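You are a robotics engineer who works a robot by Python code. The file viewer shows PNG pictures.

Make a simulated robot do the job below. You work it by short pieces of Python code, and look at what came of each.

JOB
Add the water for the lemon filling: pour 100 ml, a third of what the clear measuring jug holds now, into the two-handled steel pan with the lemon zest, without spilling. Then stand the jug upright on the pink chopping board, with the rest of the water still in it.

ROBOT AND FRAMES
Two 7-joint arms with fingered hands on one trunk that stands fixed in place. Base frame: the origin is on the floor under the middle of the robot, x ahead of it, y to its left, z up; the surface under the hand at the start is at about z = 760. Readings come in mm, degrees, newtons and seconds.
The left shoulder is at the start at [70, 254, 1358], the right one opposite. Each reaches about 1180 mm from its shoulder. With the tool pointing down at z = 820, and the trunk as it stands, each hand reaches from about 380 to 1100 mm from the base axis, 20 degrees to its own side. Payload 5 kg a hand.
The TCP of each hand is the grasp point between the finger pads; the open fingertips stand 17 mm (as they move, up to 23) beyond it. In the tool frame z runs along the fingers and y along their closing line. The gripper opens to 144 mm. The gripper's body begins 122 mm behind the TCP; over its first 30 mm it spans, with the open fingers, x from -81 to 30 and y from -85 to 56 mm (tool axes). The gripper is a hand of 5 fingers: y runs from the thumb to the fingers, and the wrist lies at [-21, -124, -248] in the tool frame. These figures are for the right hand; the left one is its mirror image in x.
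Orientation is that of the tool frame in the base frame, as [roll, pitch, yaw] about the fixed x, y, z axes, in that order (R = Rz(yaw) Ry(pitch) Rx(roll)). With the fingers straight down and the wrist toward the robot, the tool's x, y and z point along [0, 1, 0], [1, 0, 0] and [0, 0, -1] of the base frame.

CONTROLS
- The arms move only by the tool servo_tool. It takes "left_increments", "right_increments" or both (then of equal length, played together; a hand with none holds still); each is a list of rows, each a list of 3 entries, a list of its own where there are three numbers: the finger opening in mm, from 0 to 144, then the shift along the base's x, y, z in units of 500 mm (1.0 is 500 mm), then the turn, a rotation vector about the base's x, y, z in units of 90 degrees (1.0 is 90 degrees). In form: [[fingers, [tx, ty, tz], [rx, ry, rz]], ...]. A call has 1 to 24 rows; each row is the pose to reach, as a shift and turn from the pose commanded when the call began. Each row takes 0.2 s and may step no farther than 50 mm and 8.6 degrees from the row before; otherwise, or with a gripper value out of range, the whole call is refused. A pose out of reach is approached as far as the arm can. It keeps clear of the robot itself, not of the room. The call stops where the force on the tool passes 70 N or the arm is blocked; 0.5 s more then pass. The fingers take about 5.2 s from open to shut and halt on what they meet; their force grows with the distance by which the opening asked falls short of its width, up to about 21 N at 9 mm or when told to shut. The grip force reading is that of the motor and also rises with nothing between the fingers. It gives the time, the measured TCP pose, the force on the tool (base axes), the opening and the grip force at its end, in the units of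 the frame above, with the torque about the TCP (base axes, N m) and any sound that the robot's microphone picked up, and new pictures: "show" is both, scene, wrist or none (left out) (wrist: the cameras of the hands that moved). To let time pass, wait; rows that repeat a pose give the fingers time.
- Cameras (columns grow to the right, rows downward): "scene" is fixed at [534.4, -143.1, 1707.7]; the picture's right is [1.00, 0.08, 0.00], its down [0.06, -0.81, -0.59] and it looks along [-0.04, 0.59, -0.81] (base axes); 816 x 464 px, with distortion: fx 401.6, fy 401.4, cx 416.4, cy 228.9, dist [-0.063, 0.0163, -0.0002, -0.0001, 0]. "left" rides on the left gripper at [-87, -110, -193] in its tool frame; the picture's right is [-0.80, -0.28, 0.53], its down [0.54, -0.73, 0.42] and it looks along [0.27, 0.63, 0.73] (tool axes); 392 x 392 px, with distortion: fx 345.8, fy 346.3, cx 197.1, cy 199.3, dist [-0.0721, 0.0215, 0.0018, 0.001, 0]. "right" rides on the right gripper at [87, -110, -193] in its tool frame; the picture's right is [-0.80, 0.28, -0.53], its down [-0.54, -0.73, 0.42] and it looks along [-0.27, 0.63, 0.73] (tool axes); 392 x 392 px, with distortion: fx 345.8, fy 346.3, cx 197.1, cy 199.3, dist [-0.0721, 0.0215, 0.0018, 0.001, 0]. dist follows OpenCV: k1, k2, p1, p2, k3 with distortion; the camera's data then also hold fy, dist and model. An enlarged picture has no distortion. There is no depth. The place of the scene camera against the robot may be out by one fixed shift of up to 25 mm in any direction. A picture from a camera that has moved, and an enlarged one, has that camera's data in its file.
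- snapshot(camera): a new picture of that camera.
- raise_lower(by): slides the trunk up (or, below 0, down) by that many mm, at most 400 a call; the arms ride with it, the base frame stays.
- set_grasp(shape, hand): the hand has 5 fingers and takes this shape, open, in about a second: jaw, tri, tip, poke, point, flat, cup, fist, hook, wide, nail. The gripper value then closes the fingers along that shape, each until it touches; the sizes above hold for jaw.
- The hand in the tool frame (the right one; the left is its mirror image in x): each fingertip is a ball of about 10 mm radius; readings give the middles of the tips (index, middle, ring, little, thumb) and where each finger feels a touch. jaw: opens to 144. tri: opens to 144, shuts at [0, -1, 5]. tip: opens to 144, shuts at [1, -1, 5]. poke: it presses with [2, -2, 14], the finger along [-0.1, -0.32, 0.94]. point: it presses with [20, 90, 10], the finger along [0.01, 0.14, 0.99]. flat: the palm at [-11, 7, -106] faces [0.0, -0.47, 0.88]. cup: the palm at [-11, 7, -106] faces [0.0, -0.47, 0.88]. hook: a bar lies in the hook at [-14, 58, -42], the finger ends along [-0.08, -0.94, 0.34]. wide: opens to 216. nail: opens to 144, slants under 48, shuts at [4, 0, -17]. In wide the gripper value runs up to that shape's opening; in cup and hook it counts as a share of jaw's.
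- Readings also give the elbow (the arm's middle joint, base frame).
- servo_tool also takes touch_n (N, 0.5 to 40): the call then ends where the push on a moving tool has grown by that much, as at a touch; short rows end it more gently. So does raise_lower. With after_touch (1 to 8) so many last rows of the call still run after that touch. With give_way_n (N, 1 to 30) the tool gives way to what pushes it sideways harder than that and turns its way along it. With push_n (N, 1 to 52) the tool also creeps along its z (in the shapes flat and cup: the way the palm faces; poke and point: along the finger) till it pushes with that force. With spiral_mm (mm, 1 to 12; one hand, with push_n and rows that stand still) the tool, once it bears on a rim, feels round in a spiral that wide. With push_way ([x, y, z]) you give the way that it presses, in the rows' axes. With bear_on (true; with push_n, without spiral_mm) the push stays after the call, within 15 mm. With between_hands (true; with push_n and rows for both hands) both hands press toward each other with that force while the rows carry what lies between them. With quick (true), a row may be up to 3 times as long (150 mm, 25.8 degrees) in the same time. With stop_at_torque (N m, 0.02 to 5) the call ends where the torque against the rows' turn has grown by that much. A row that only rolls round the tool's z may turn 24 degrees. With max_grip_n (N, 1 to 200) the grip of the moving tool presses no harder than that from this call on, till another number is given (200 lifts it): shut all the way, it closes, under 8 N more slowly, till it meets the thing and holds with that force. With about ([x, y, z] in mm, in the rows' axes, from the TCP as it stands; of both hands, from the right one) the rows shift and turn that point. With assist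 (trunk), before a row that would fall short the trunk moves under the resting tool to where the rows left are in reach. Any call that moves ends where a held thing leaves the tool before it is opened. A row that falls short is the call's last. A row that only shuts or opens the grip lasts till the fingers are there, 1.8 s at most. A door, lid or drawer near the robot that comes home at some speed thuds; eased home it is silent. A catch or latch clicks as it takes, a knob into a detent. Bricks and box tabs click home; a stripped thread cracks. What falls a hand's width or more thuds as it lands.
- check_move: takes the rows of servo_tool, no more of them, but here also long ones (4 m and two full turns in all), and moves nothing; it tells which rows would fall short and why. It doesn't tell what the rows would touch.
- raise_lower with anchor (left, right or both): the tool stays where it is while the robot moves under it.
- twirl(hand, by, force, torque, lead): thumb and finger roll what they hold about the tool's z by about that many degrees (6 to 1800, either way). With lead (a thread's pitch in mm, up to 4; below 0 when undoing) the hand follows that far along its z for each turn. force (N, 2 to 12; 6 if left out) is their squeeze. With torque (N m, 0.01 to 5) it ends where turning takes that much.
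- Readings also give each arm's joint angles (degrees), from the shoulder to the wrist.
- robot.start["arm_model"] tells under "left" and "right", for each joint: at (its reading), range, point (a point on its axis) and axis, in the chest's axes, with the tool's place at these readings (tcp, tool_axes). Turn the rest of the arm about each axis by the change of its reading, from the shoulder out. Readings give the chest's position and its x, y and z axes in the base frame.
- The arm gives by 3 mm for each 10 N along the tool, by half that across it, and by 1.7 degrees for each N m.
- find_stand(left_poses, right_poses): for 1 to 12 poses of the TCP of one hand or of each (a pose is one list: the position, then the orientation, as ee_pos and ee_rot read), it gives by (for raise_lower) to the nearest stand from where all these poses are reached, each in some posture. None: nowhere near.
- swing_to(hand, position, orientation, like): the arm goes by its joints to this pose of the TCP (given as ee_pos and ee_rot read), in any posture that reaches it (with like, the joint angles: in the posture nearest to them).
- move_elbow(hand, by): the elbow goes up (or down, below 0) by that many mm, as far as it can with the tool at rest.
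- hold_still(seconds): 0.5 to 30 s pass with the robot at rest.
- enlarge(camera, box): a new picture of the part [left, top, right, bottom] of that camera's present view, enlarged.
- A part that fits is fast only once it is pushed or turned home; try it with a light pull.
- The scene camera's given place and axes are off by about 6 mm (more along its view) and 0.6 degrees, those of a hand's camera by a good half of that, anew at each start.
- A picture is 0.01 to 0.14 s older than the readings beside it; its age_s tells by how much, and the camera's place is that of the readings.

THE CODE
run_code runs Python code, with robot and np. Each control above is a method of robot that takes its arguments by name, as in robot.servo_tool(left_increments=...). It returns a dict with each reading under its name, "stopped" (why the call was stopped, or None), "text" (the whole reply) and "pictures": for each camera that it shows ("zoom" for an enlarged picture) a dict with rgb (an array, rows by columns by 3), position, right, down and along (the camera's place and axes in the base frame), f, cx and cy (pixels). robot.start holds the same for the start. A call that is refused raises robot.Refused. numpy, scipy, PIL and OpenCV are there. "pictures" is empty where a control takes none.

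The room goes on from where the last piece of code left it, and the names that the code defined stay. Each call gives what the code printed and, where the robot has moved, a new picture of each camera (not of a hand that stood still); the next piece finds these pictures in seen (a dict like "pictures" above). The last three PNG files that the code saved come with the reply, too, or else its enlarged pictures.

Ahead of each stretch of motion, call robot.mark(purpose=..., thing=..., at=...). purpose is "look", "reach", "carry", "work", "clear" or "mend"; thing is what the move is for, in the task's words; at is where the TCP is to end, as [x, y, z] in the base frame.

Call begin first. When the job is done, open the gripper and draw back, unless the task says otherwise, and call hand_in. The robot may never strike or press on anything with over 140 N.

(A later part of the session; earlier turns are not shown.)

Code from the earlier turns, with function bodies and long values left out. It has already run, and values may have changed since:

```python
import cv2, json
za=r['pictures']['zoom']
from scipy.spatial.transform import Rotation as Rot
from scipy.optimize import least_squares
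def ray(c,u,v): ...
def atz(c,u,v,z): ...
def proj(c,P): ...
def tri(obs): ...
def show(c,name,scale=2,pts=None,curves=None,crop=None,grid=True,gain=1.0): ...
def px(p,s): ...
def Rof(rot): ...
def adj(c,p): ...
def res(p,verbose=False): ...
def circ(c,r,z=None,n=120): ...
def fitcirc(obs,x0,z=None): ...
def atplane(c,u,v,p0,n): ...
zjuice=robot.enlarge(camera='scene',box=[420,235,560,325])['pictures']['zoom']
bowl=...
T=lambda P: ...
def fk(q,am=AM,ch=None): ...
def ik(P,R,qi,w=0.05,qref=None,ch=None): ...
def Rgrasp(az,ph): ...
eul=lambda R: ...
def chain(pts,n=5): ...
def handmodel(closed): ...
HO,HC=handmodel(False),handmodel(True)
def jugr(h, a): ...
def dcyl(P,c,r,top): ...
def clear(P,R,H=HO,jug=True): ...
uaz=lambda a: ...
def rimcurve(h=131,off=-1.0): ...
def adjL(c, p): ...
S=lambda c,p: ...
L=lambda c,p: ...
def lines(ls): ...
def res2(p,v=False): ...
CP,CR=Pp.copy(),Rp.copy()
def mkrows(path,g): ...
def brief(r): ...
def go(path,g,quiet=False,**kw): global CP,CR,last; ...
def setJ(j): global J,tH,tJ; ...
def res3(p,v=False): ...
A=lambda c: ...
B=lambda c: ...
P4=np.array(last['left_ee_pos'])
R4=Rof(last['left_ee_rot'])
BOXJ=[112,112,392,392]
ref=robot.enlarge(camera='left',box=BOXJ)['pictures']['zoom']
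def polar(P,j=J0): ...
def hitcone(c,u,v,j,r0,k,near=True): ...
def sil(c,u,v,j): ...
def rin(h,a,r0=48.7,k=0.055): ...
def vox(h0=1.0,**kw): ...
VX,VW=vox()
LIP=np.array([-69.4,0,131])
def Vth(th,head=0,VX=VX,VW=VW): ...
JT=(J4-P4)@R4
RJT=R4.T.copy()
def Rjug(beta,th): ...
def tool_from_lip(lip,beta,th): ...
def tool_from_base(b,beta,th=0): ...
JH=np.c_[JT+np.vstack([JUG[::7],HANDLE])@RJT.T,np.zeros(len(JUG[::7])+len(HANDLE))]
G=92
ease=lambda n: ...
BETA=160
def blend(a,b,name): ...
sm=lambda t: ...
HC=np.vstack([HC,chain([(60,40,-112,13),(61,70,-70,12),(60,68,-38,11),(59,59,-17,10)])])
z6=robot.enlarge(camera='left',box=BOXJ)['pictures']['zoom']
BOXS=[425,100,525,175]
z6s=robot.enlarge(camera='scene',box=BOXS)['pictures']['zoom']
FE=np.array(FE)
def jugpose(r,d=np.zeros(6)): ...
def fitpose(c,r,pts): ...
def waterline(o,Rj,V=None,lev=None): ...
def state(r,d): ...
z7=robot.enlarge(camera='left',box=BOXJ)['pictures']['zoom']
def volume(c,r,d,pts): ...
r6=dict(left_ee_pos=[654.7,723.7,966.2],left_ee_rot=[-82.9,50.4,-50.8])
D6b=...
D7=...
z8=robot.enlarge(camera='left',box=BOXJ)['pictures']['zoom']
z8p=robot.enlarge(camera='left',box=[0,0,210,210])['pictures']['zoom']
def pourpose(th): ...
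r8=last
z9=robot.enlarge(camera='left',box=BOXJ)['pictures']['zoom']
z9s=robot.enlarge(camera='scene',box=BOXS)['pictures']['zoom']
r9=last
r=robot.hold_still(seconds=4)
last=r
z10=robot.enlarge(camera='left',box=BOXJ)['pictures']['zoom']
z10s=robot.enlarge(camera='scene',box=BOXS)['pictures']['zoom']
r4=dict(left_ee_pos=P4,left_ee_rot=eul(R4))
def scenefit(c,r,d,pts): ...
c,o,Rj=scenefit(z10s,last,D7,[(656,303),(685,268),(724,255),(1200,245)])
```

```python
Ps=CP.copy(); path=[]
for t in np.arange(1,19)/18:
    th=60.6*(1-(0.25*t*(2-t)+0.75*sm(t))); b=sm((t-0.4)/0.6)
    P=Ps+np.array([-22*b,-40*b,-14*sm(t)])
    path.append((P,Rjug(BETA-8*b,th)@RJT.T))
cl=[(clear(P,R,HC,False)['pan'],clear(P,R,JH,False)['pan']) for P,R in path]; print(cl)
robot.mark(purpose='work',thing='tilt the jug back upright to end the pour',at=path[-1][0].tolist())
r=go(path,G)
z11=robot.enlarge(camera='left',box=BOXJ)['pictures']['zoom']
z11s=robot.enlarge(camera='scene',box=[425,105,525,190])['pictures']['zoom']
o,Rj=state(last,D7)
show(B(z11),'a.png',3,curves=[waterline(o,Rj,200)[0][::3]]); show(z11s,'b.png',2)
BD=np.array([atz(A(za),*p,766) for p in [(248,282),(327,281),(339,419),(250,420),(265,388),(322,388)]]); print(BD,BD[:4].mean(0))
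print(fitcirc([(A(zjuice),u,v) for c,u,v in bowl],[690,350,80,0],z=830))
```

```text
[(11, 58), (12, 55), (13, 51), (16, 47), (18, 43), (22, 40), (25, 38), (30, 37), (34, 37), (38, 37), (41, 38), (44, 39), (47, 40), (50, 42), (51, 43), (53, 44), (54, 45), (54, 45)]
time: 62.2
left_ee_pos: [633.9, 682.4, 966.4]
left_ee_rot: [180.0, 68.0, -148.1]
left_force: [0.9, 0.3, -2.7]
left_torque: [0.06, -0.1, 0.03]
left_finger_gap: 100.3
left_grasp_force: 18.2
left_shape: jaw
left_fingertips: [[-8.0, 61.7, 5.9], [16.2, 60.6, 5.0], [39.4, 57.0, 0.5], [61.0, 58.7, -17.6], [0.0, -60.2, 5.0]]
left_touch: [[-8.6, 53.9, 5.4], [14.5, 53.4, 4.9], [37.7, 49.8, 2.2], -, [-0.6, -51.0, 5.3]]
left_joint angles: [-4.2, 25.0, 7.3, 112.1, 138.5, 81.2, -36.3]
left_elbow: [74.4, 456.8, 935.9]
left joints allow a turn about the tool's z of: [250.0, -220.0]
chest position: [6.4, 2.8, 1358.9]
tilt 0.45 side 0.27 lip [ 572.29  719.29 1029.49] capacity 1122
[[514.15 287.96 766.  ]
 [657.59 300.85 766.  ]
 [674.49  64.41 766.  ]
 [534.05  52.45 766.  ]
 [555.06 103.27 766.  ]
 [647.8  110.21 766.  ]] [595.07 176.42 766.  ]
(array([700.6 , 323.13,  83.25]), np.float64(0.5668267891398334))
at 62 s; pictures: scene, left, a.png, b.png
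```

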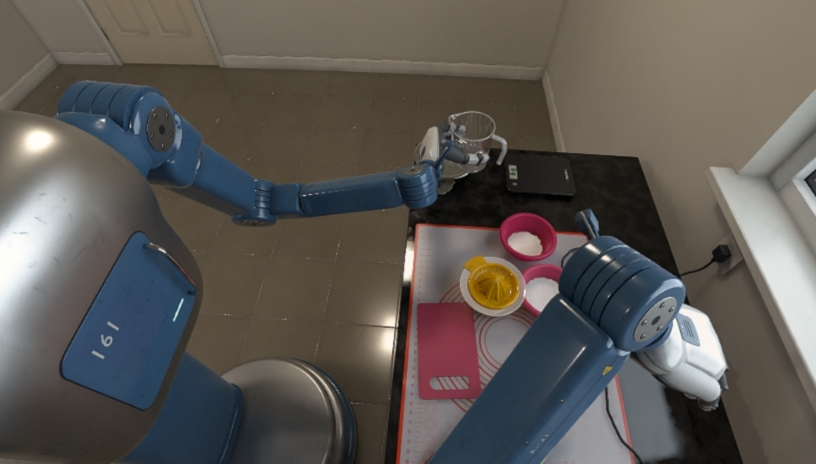

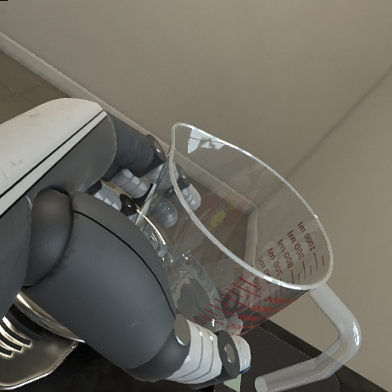

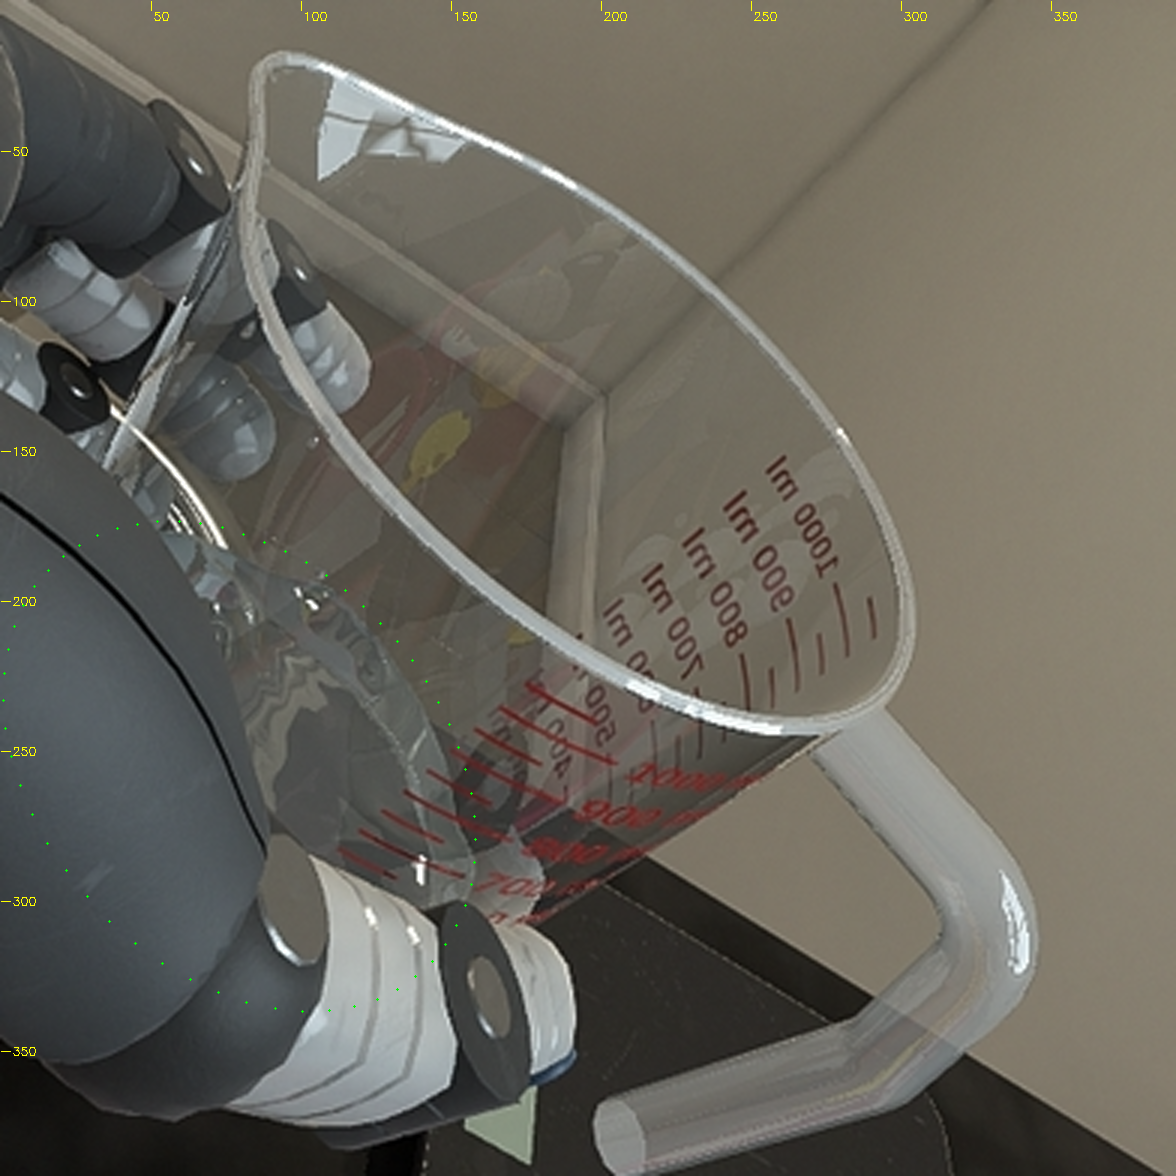

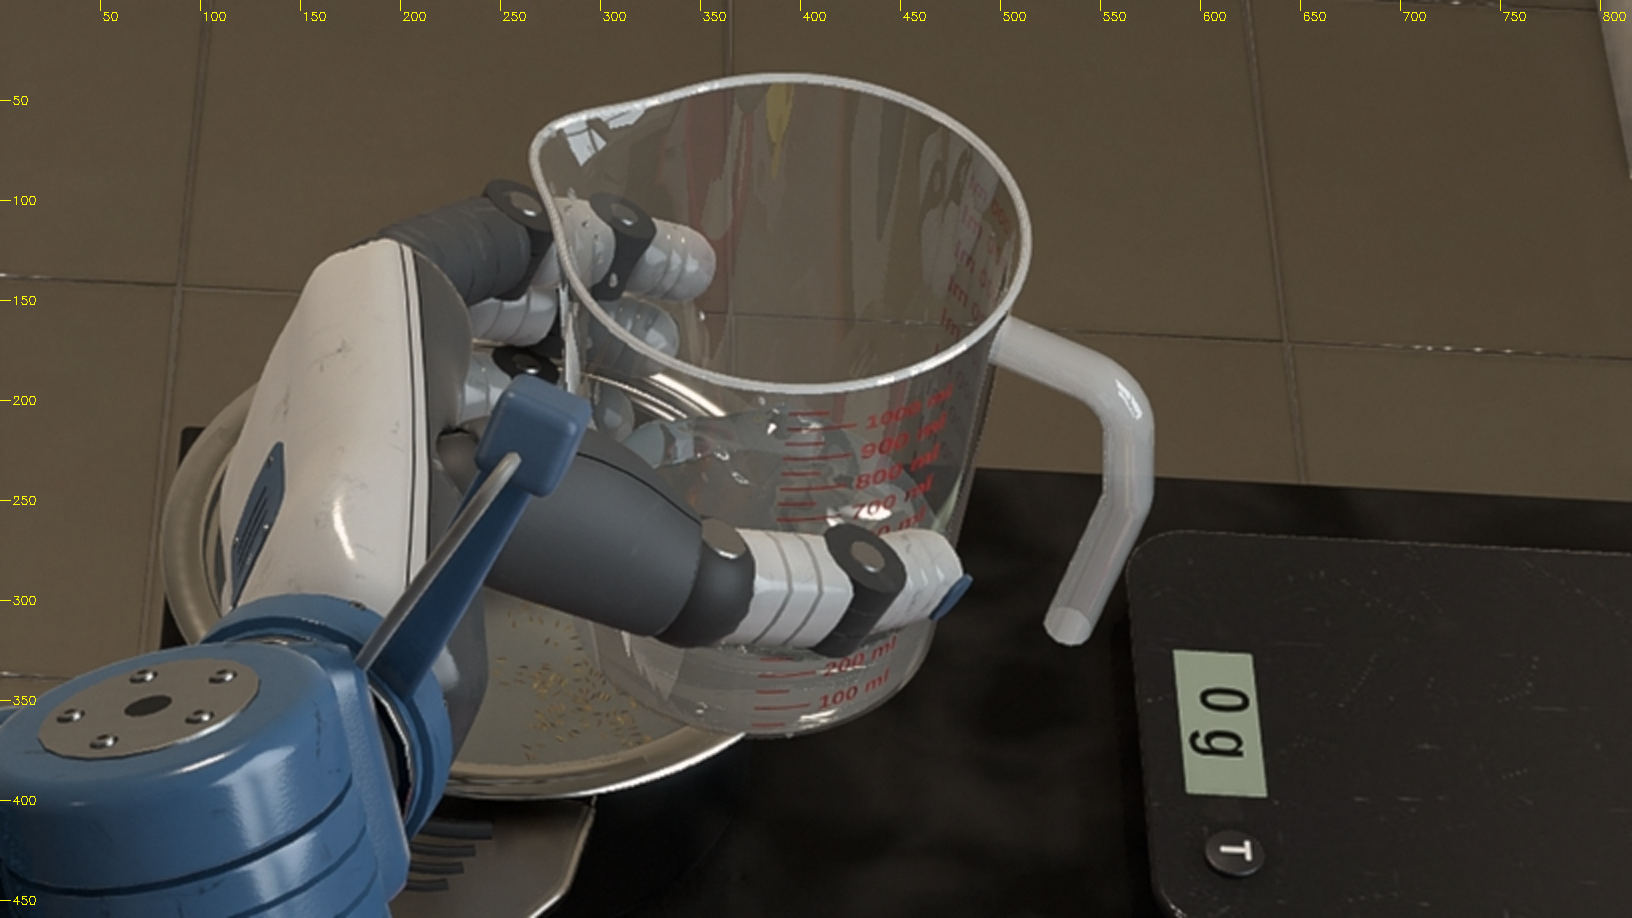

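```python
z12s=robot.enlarge(camera='scene',box=[448,135,500,178])['pictures']['zoom']
z12=robot.enlarge(camera='left',box=[160,225,280,345])['pictures']['zoom']
D11,_=fitpose(z11,last,[(526,683),(594,722),(616,763),(358,830),(463,877),(396,878),(835,585),(789,619),(775,458),(649,566),(619,1137),(270,62)]); print(D11)
o,Rj=state(last,D11)
show(z12s,'a.png',2,gain=1.2); show(B(z12),'b.png',3,gain=1.4,curves=[waterline(o,Rj,200)[0][::3]])
BOARD=np.array([593,178,766.])
for beta in (130,120,105,90):
    P,R=tool_from_base(BOARD,beta); Pa=P+[0,0,120]
    print(beta,P,clear(P,R,HO,False),clear(P,R,JH,False))
    for qi in ([-20,10,-30,115,110,80,-20],[-30,40,-30,125,130,80,-20]):
        q,e=ik(P,R,np.array(qi,float)); print(q.round(0),round(e,1),fk(q)[2][[3,5]].round(0).tolist())
    print(robot.check_move(left_increments=mkrows([(Pa+[0,100,0],R),(P,R),(P-80*uaz(beta-120)+[0,0,40],R)],G))['text'])
```

```text
[ 3.22 -1.17  1.25  1.02 -0.9   0.16]
tilt 0.90 side 1.01 lip [ 572.84  715.92 1028.64] capacity 1117
130 [592.1  173.97 834.9 ] {'table': 8, 'tab': 100, 'bowl': 39, 'pan': 337} {'table': -4, 'tab': 124, 'bowl': 44, 'pan': 376}
[-10.   1. -33. 106. 104.  84. -23.] 0.0 [[16.0, 246.0, 892.0], [379.0, 10.0, 908.0]]
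[ -5.   8. -41. 106. 110.  93. -20.] 0.0 [[55.0, 297.0, 891.0], [379.0, 10.0, 908.0]]
every row is in reach
left fingertips at the last pose, as now bent (base frame): [[511.0, 222.0, 880.0], [501.0, 220.0, 858.0], [489.0, 214.0, 839.0], [465.0, 212.0, 825.0], [527.0, 103.0, 872.0]]
120 [591.42 174.19 834.9 ] {'table': 8, 'tab': 94, 'bowl': 28, 'pan': 332} {'table': -4, 'tab': 124, 'bowl': 44, 'pan': 373}
[-13.   8. -34. 111. 109.  77. -25.] 0.0 [[-2.0, 298.0, 896.0], [353.0, 50.0, 908.0]]
[ -8.  14. -41. 111. 114.  85. -22.] 0.0 [[37.0, 346.0, 899.0], [353.0, 50.0, 908.0]]
every row is in reach
left fingertips at the last pose, as now bent (base frame): [[520.0, 235.0, 880.0], [510.0, 235.0, 858.0], [497.0, 231.0, 839.0], [473.0, 233.0, 825.0], [515.0, 114.0, 872.0]]
105 [590.48 174.73 834.9 ] {'table': 8, 'tab': 86, 'bowl': 16, 'pan': 321} {'table': -4, 'tab': 124, 'bowl': 44, 'pan': 367}
[-14.  19. -35. 116. 118.  65. -26.] 0.0 [[-12.0, 384.0, 915.0], [328.0, 116.0, 908.0]]
[-10.  24. -41. 116. 120.  72. -23.] 0.0 [[22.0, 423.0, 922.0], [328.0, 116.0, 908.0]]
every row is in reach
left fingertips at the last pose, as now bent (base frame): [[536.0, 252.0, 880.0], [528.0, 255.0, 858.0], [514.0, 254.0, 839.0], [491.0, 262.0, 825.0], [501.0, 137.0, 872.0]]
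90 [589.72 175.49 834.9 ] {'table': 8, 'tab': 77, 'bowl': 6, 'pan': 313} {'table': -4, 'tab': 120, 'bowl': 44, 'pan': 365}
[-14.  30. -35. 119. 126.  54. -26.] 0.0 [[-1.0, 474.0, 949.0], [321.0, 187.0, 908.0]]
[-11.  34. -40. 119. 127.  58. -22.] 0.0 [[23.0, 497.0, 959.0], [321.0, 187.0, 908.0]]
every row is in reach
left fingertips at the last pose, as now bent (base frame): [[558.0, 264.0, 880.0], [550.0, 269.0, 858.0], [536.0, 272.0, 839.0], [516.0, 286.0, 825.0], [493.0, 162.0, 872.0]]
at 67 s; pictures: scene, a.png, b.png
```

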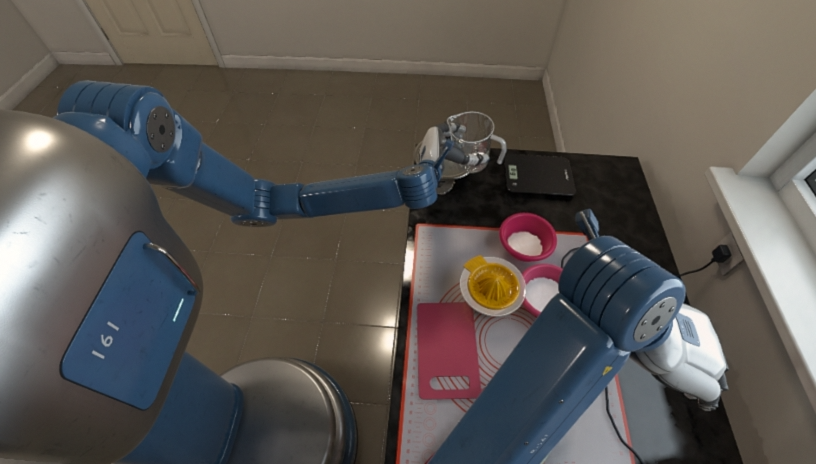

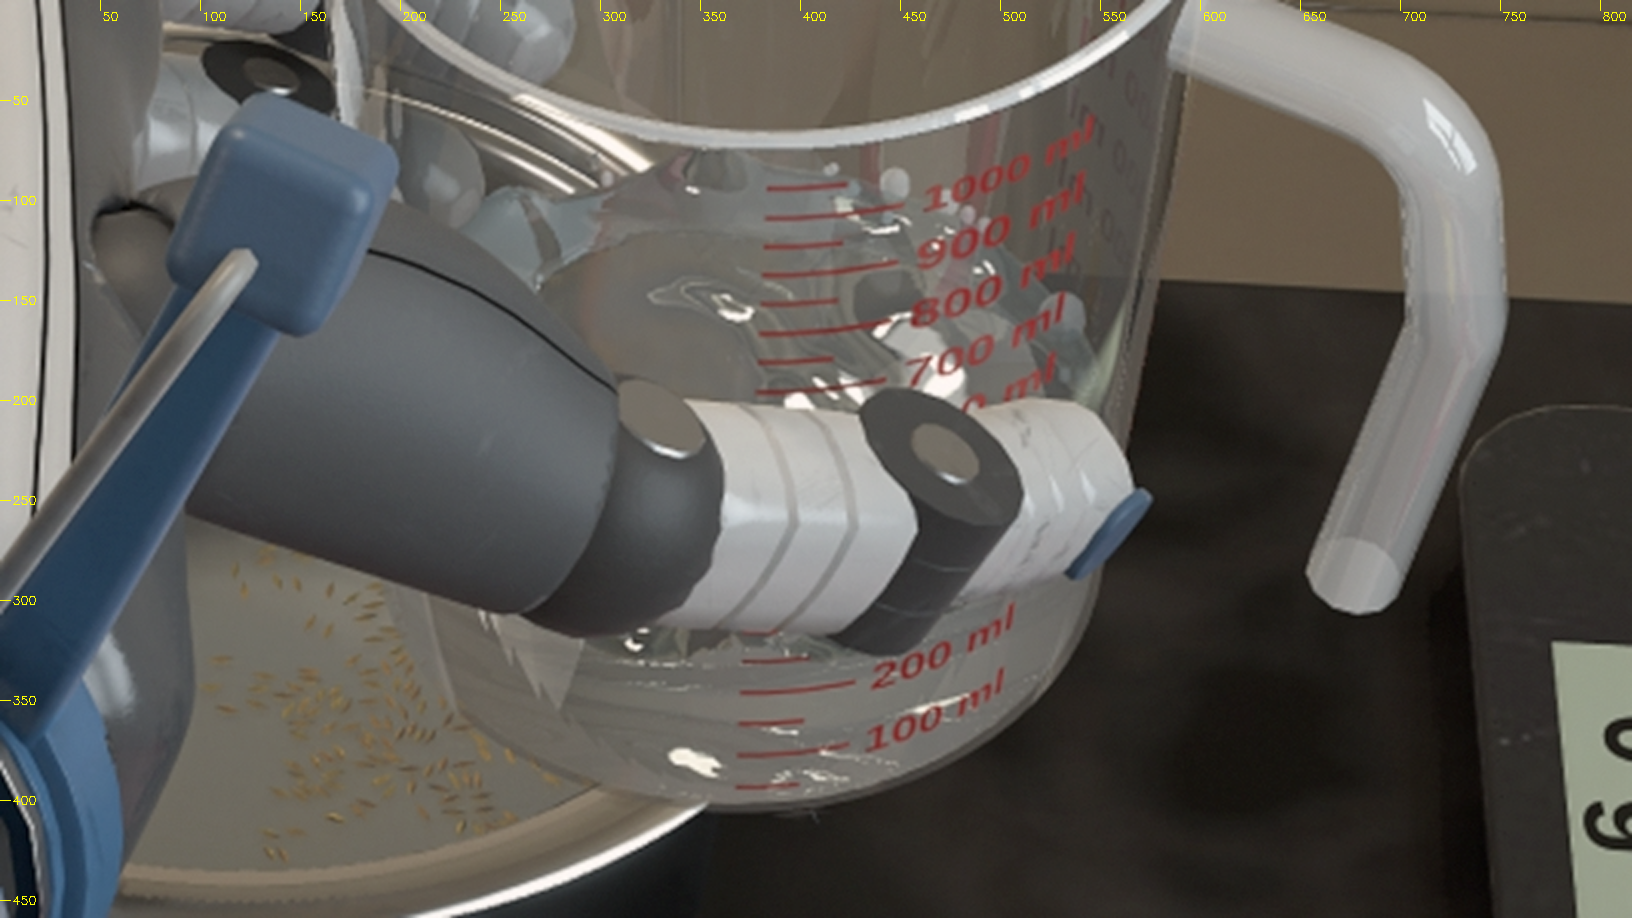

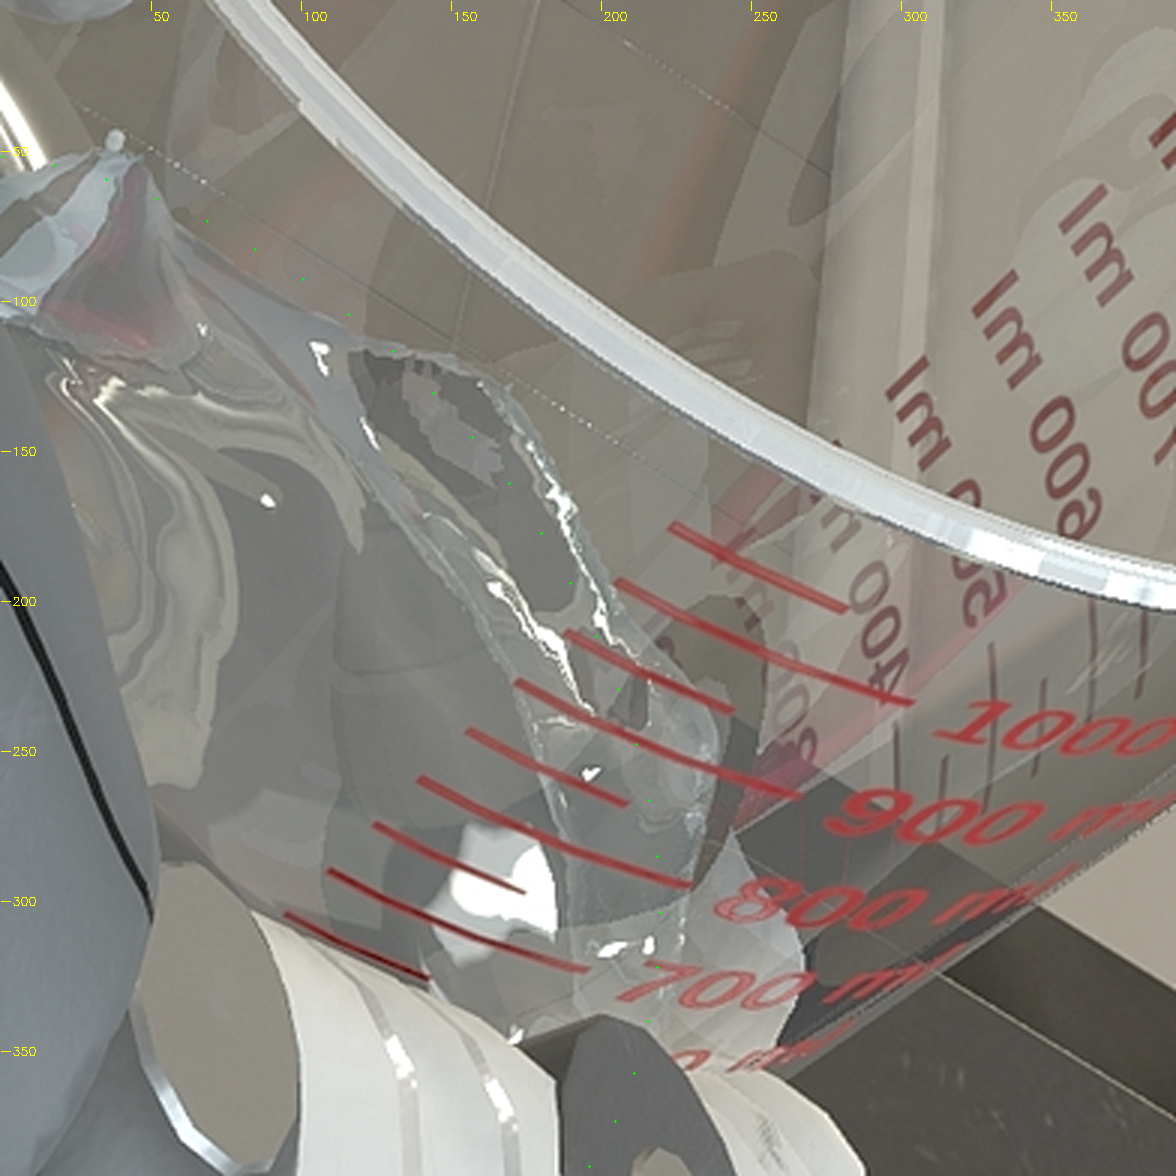

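```python
Dm=Rot.from_rotvec(np.radians(D11[3:])).as_matrix(); cc=np.array([0,0,69.])
RJT2=RJT@Dm; JT2=JT+RJT@(D11[:3]+cc-Dm@cc)
BP=128; RB=Rjug(BP,0)@RJT2.T; PB=BOARD+[0,0,1.5]-RB@JT2
Ps,Rs=CP.copy(),CR.copy(); Pe=PB+[0,0,14]; dv=Rot.from_matrix(RB@Rs.T).as_rotvec(); path=[]
for t in np.arange(1,25)/24:
    a=sm(t/0.9); P=Ps+(Pe-Ps)*a; P[0]-=35*np.sin(np.pi*a); P[2]=Ps[2]+(Pe[2]-Ps[2])*sm((t-0.5)/0.5)
    path.append((P,Rot.from_rotvec(dv*a).as_matrix()@Rs))
cl=[(min(clear(P,R,HC,False).values()),min(clear(P,R,JH,False).values())) for P,R in path]; print(cl)
ck=robot.check_move(left_increments=mkrows(path,G))['text']; print(ck)
robot.mark(purpose='carry',thing='measuring jug to the pink chopping board',at=PB.tolist())
if ck.startswith('every row') and min(map(min,cl))>5:
    r=go(path,G)
    z13=robot.enlarge(camera='left',box=BOXJ)['pictures']['zoom']
    z13s=robot.enlarge(camera='scene',box=[385,280,525,405])['pictures']['zoom']
    z13p=robot.enlarge(camera='scene',box=[396,120,496,210])['pictures']['zoom']
    o,Rj=state(last,D11); print(o)
    show(z13,'a.png',3); show(A(z13s),'b.png',2,curves=[circ(o,48,766,60),o+rimcurve(off=-.5)@Rj.T]); show(z13p,'c.png',2,gain=1.4)
```

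```text
[(54, 45), (54, 45), (54, 45), (54, 45), (57, 45), (60, 51), (63, 53), (75, 64), (94, 84), (106, 65), (103, 52), (103, 47), (101, 44), (89, 38), (75, 28), (63, 16), (55, 12), (50, 23), (46, 33), (46, 39), (39, 27), (29, 18), (23, 11), (21, 9)]
every row is in reach
left fingertips at the last pose, as now bent (base frame): [[591.0, 239.0, 854.0], [581.0, 238.0, 833.0], [569.0, 232.0, 813.0], [543.0, 231.0, 800.0], [603.0, 119.0, 847.0]]
time: 76.6
left_ee_pos: [590.0, 177.1, 849.9]
left_ee_rot: [179.7, 66.8, -172.2]
left_force: [-0.5, -0.4, -3.5]
left_torque: [0.01, 0.03, 0.0]
left_finger_gap: 100.1
left_grasp_force: 17.9
left_shape: jaw
left_fingertips: [[-8.0, 61.7, 5.9], [16.2, 60.6, 5.0], [39.4, 57.0, 0.5], [61.0, 58.7, -17.6], [-0.1, -58.1, 4.4]]
left_touch: [[-7.3, 53.8, 4.9], [16.2, 53.1, 4.5], [36.6, 50.2, 3.1], -, [-0.8, -50.9, 5.5]]
left_joint angles: [-6.3, 9.2, -40.3, 110.5, 110.9, 91.9, -23.9]
left_elbow: [45.1, 306.7, 892.7]
left joints allow a turn about the tool's z of: [190.0, -60.0]
chest position: [6.2, 0.6, 1358.0]
tilt 0.20 side 0.04 lip [549.   232.49 912.97] capacity 1127
[592.3  177.68 782.21]
at 77 s; pictures: scene, left, a.png, b.png, c.png
```

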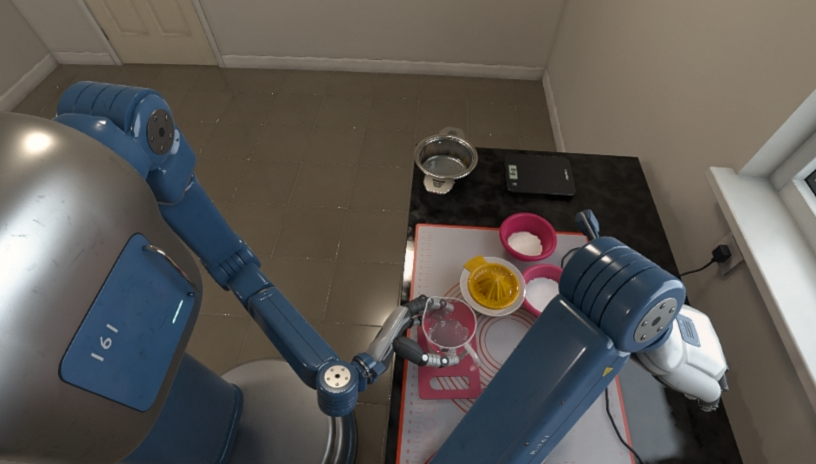

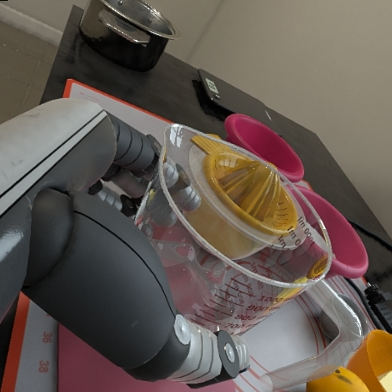

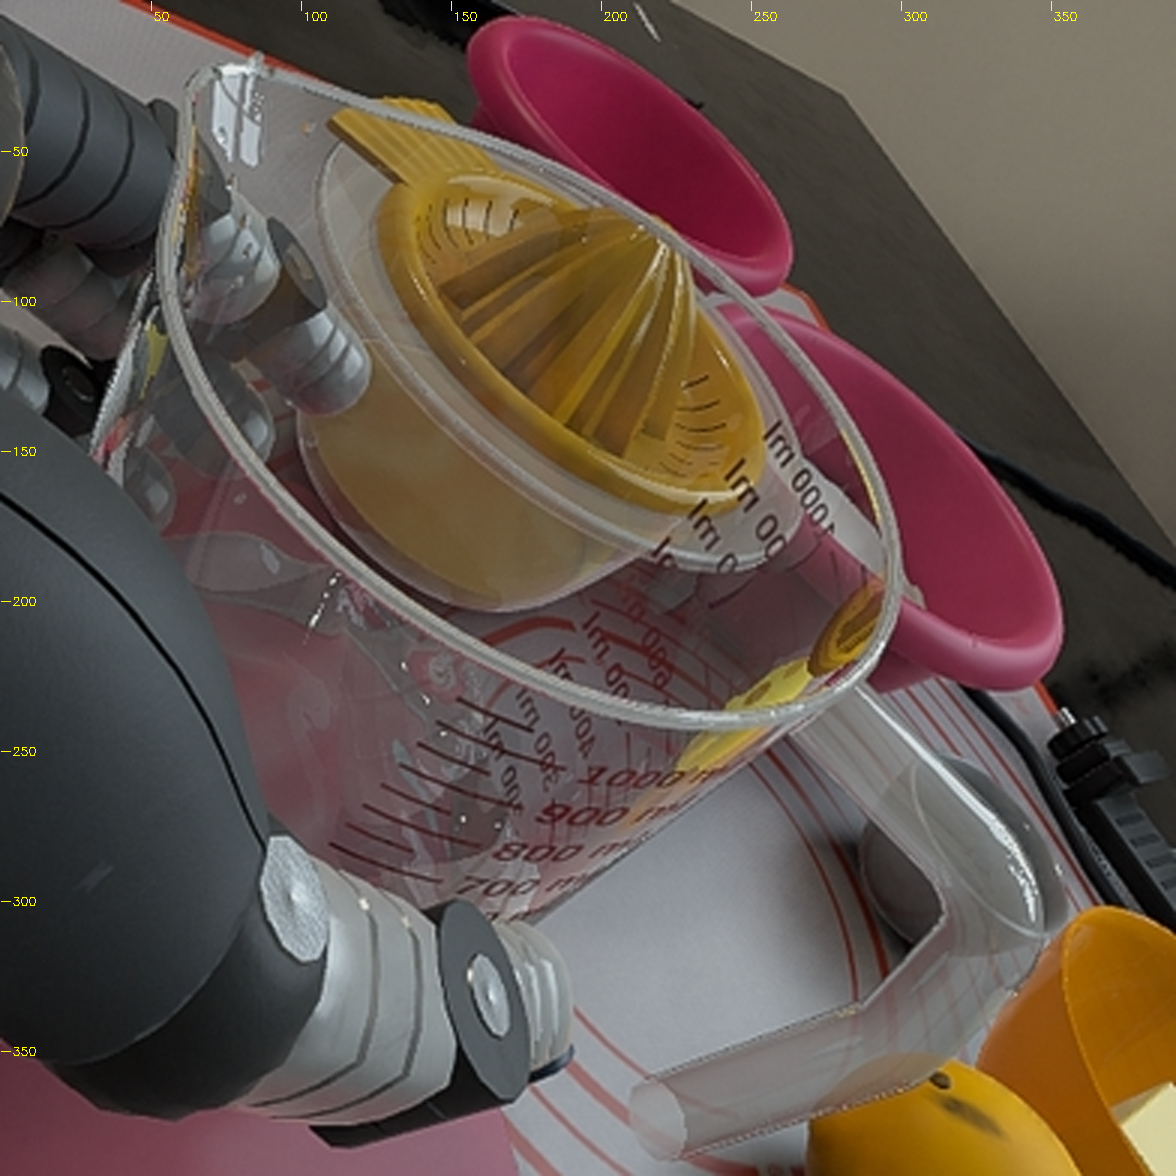

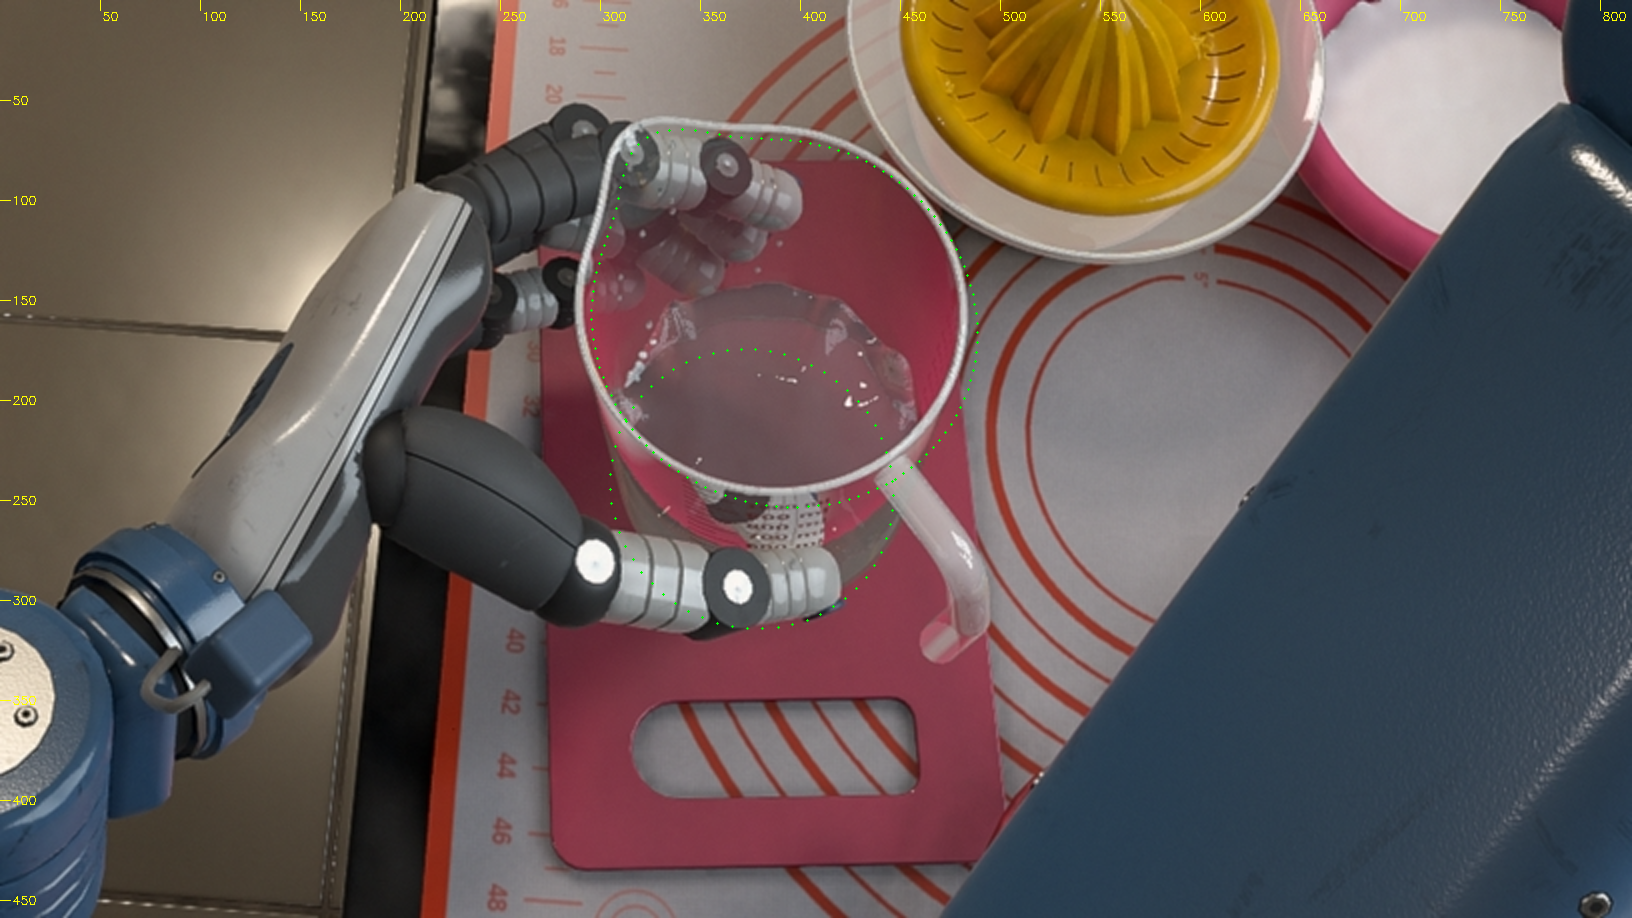

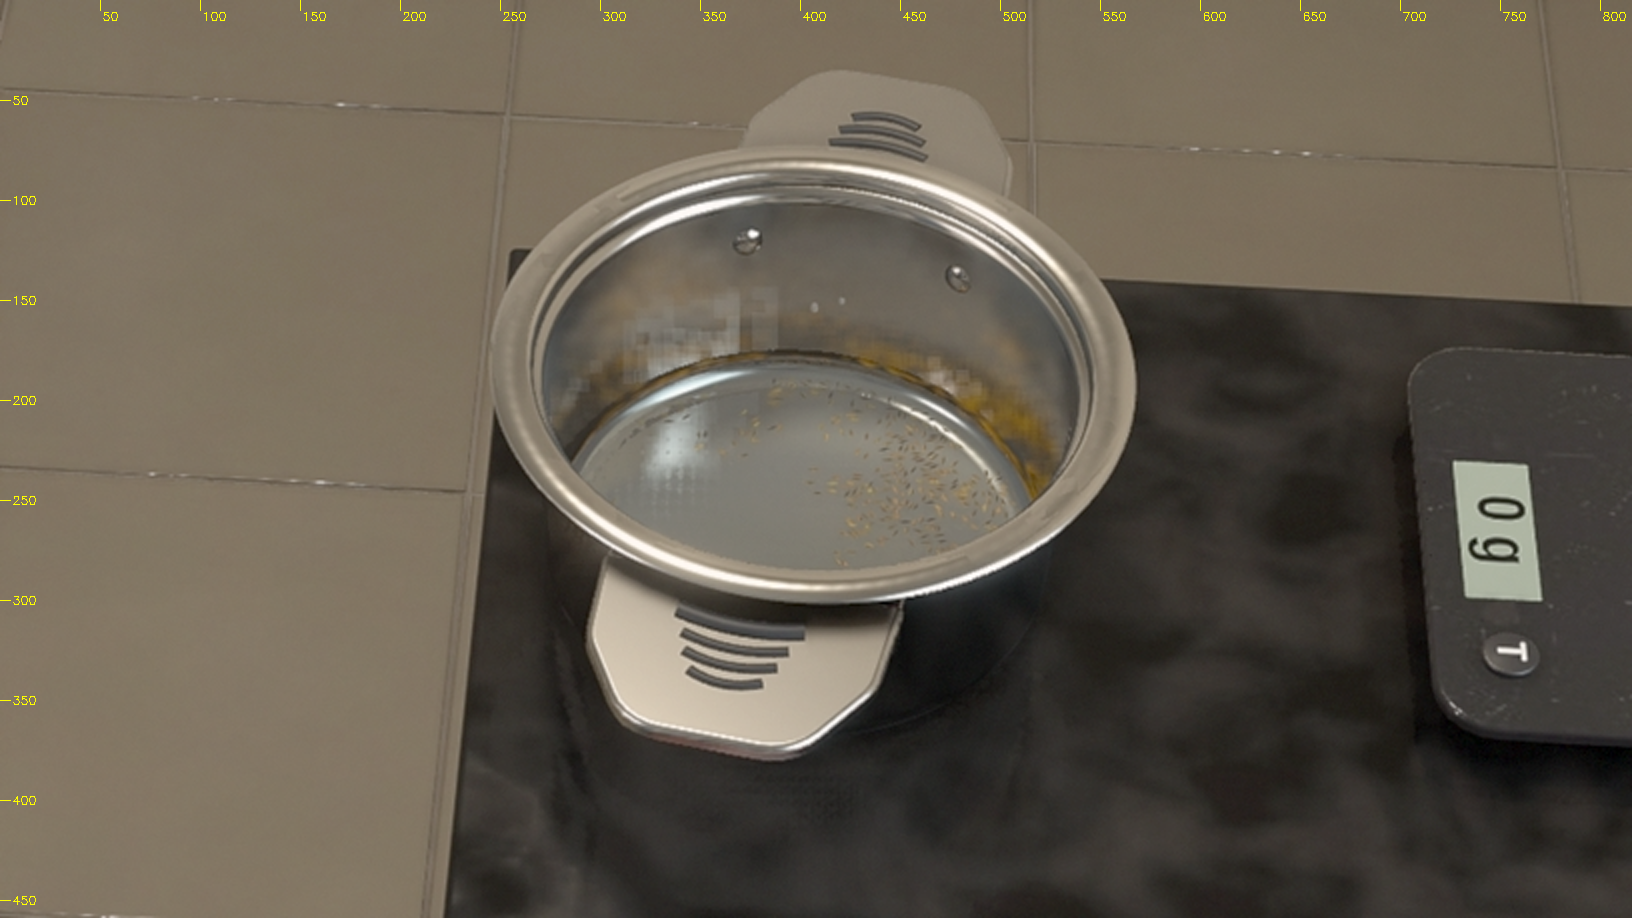

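```python
z14=robot.enlarge(camera='left',box=BOXJ)['pictures']['zoom']
zjuice2=robot.enlarge(camera='scene',box=[420,235,560,325])['pictures']['zoom']
blend(z13,z14,'a.png')
ga=cv2.cvtColor(zjuice['rgb'],cv2.COLOR_RGB2GRAY);gb=cv2.cvtColor(zjuice2['rgb'],cv2.COLOR_RGB2GRAY); show(dict(rgb=np.dstack([ga,gb,gb])),'b.png',2)
def fitpose2(c,r,pts):
    idx=list(pts); q=np.array([px(pts[i],3) for i in idx])
    def f(d):
        o,Rj=jugpose(r,d); return np.r_[(proj(B(c),o+FE[idx]@Rj.T)-q).ravel()/0.7,(d[:3]-D11[:3])/3,d[3:]/10]
    s=least_squares(f,np.zeros(6)); return s.x,s.cost
D13,cost=fitpose2(z13,last,{0:(459,698),1:(533,733),2:(562,770),3:(346,825),4:(450,866),5:(401,881),8:(775,424),10:(657,1117),11:(200,79)}); print(D13,cost)
o,Rj=state(last,D13); print(o)
show(B(z14),'c.png',3,curves=[o+rimcurve(off=-.5)@Rj.T],pts=proj(B(z14),o+FE@Rj.T))
print('juicer tip',tri([(A(zjuice),*px((870,428),2)),(B(z13),*px((655,222),3))]),'tab',tri([(A(zjuice),*px((540,314),2)),(B(z13),*px((329,123),3))]))
```

```text
[ 3.03  1.89 -1.31  7.56 -5.21  0.5 ] 105.37705200099552
tilt 4.55 side 6.56 lip [542.89 233.56 904.53] capacity 1073
[603.91 180.54 780.26]
juicer tip (array([701.32, 323.43, 868.28]), [np.float64(0.26249786230357985), np.float64(0.2624978623036073)]) tab (array([625.61, 369.39, 833.27]), [np.float64(0.7590286672785717), np.float64(0.7590286672783398)])
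at 80 s; pictures: a.png, b.png, c.png
```

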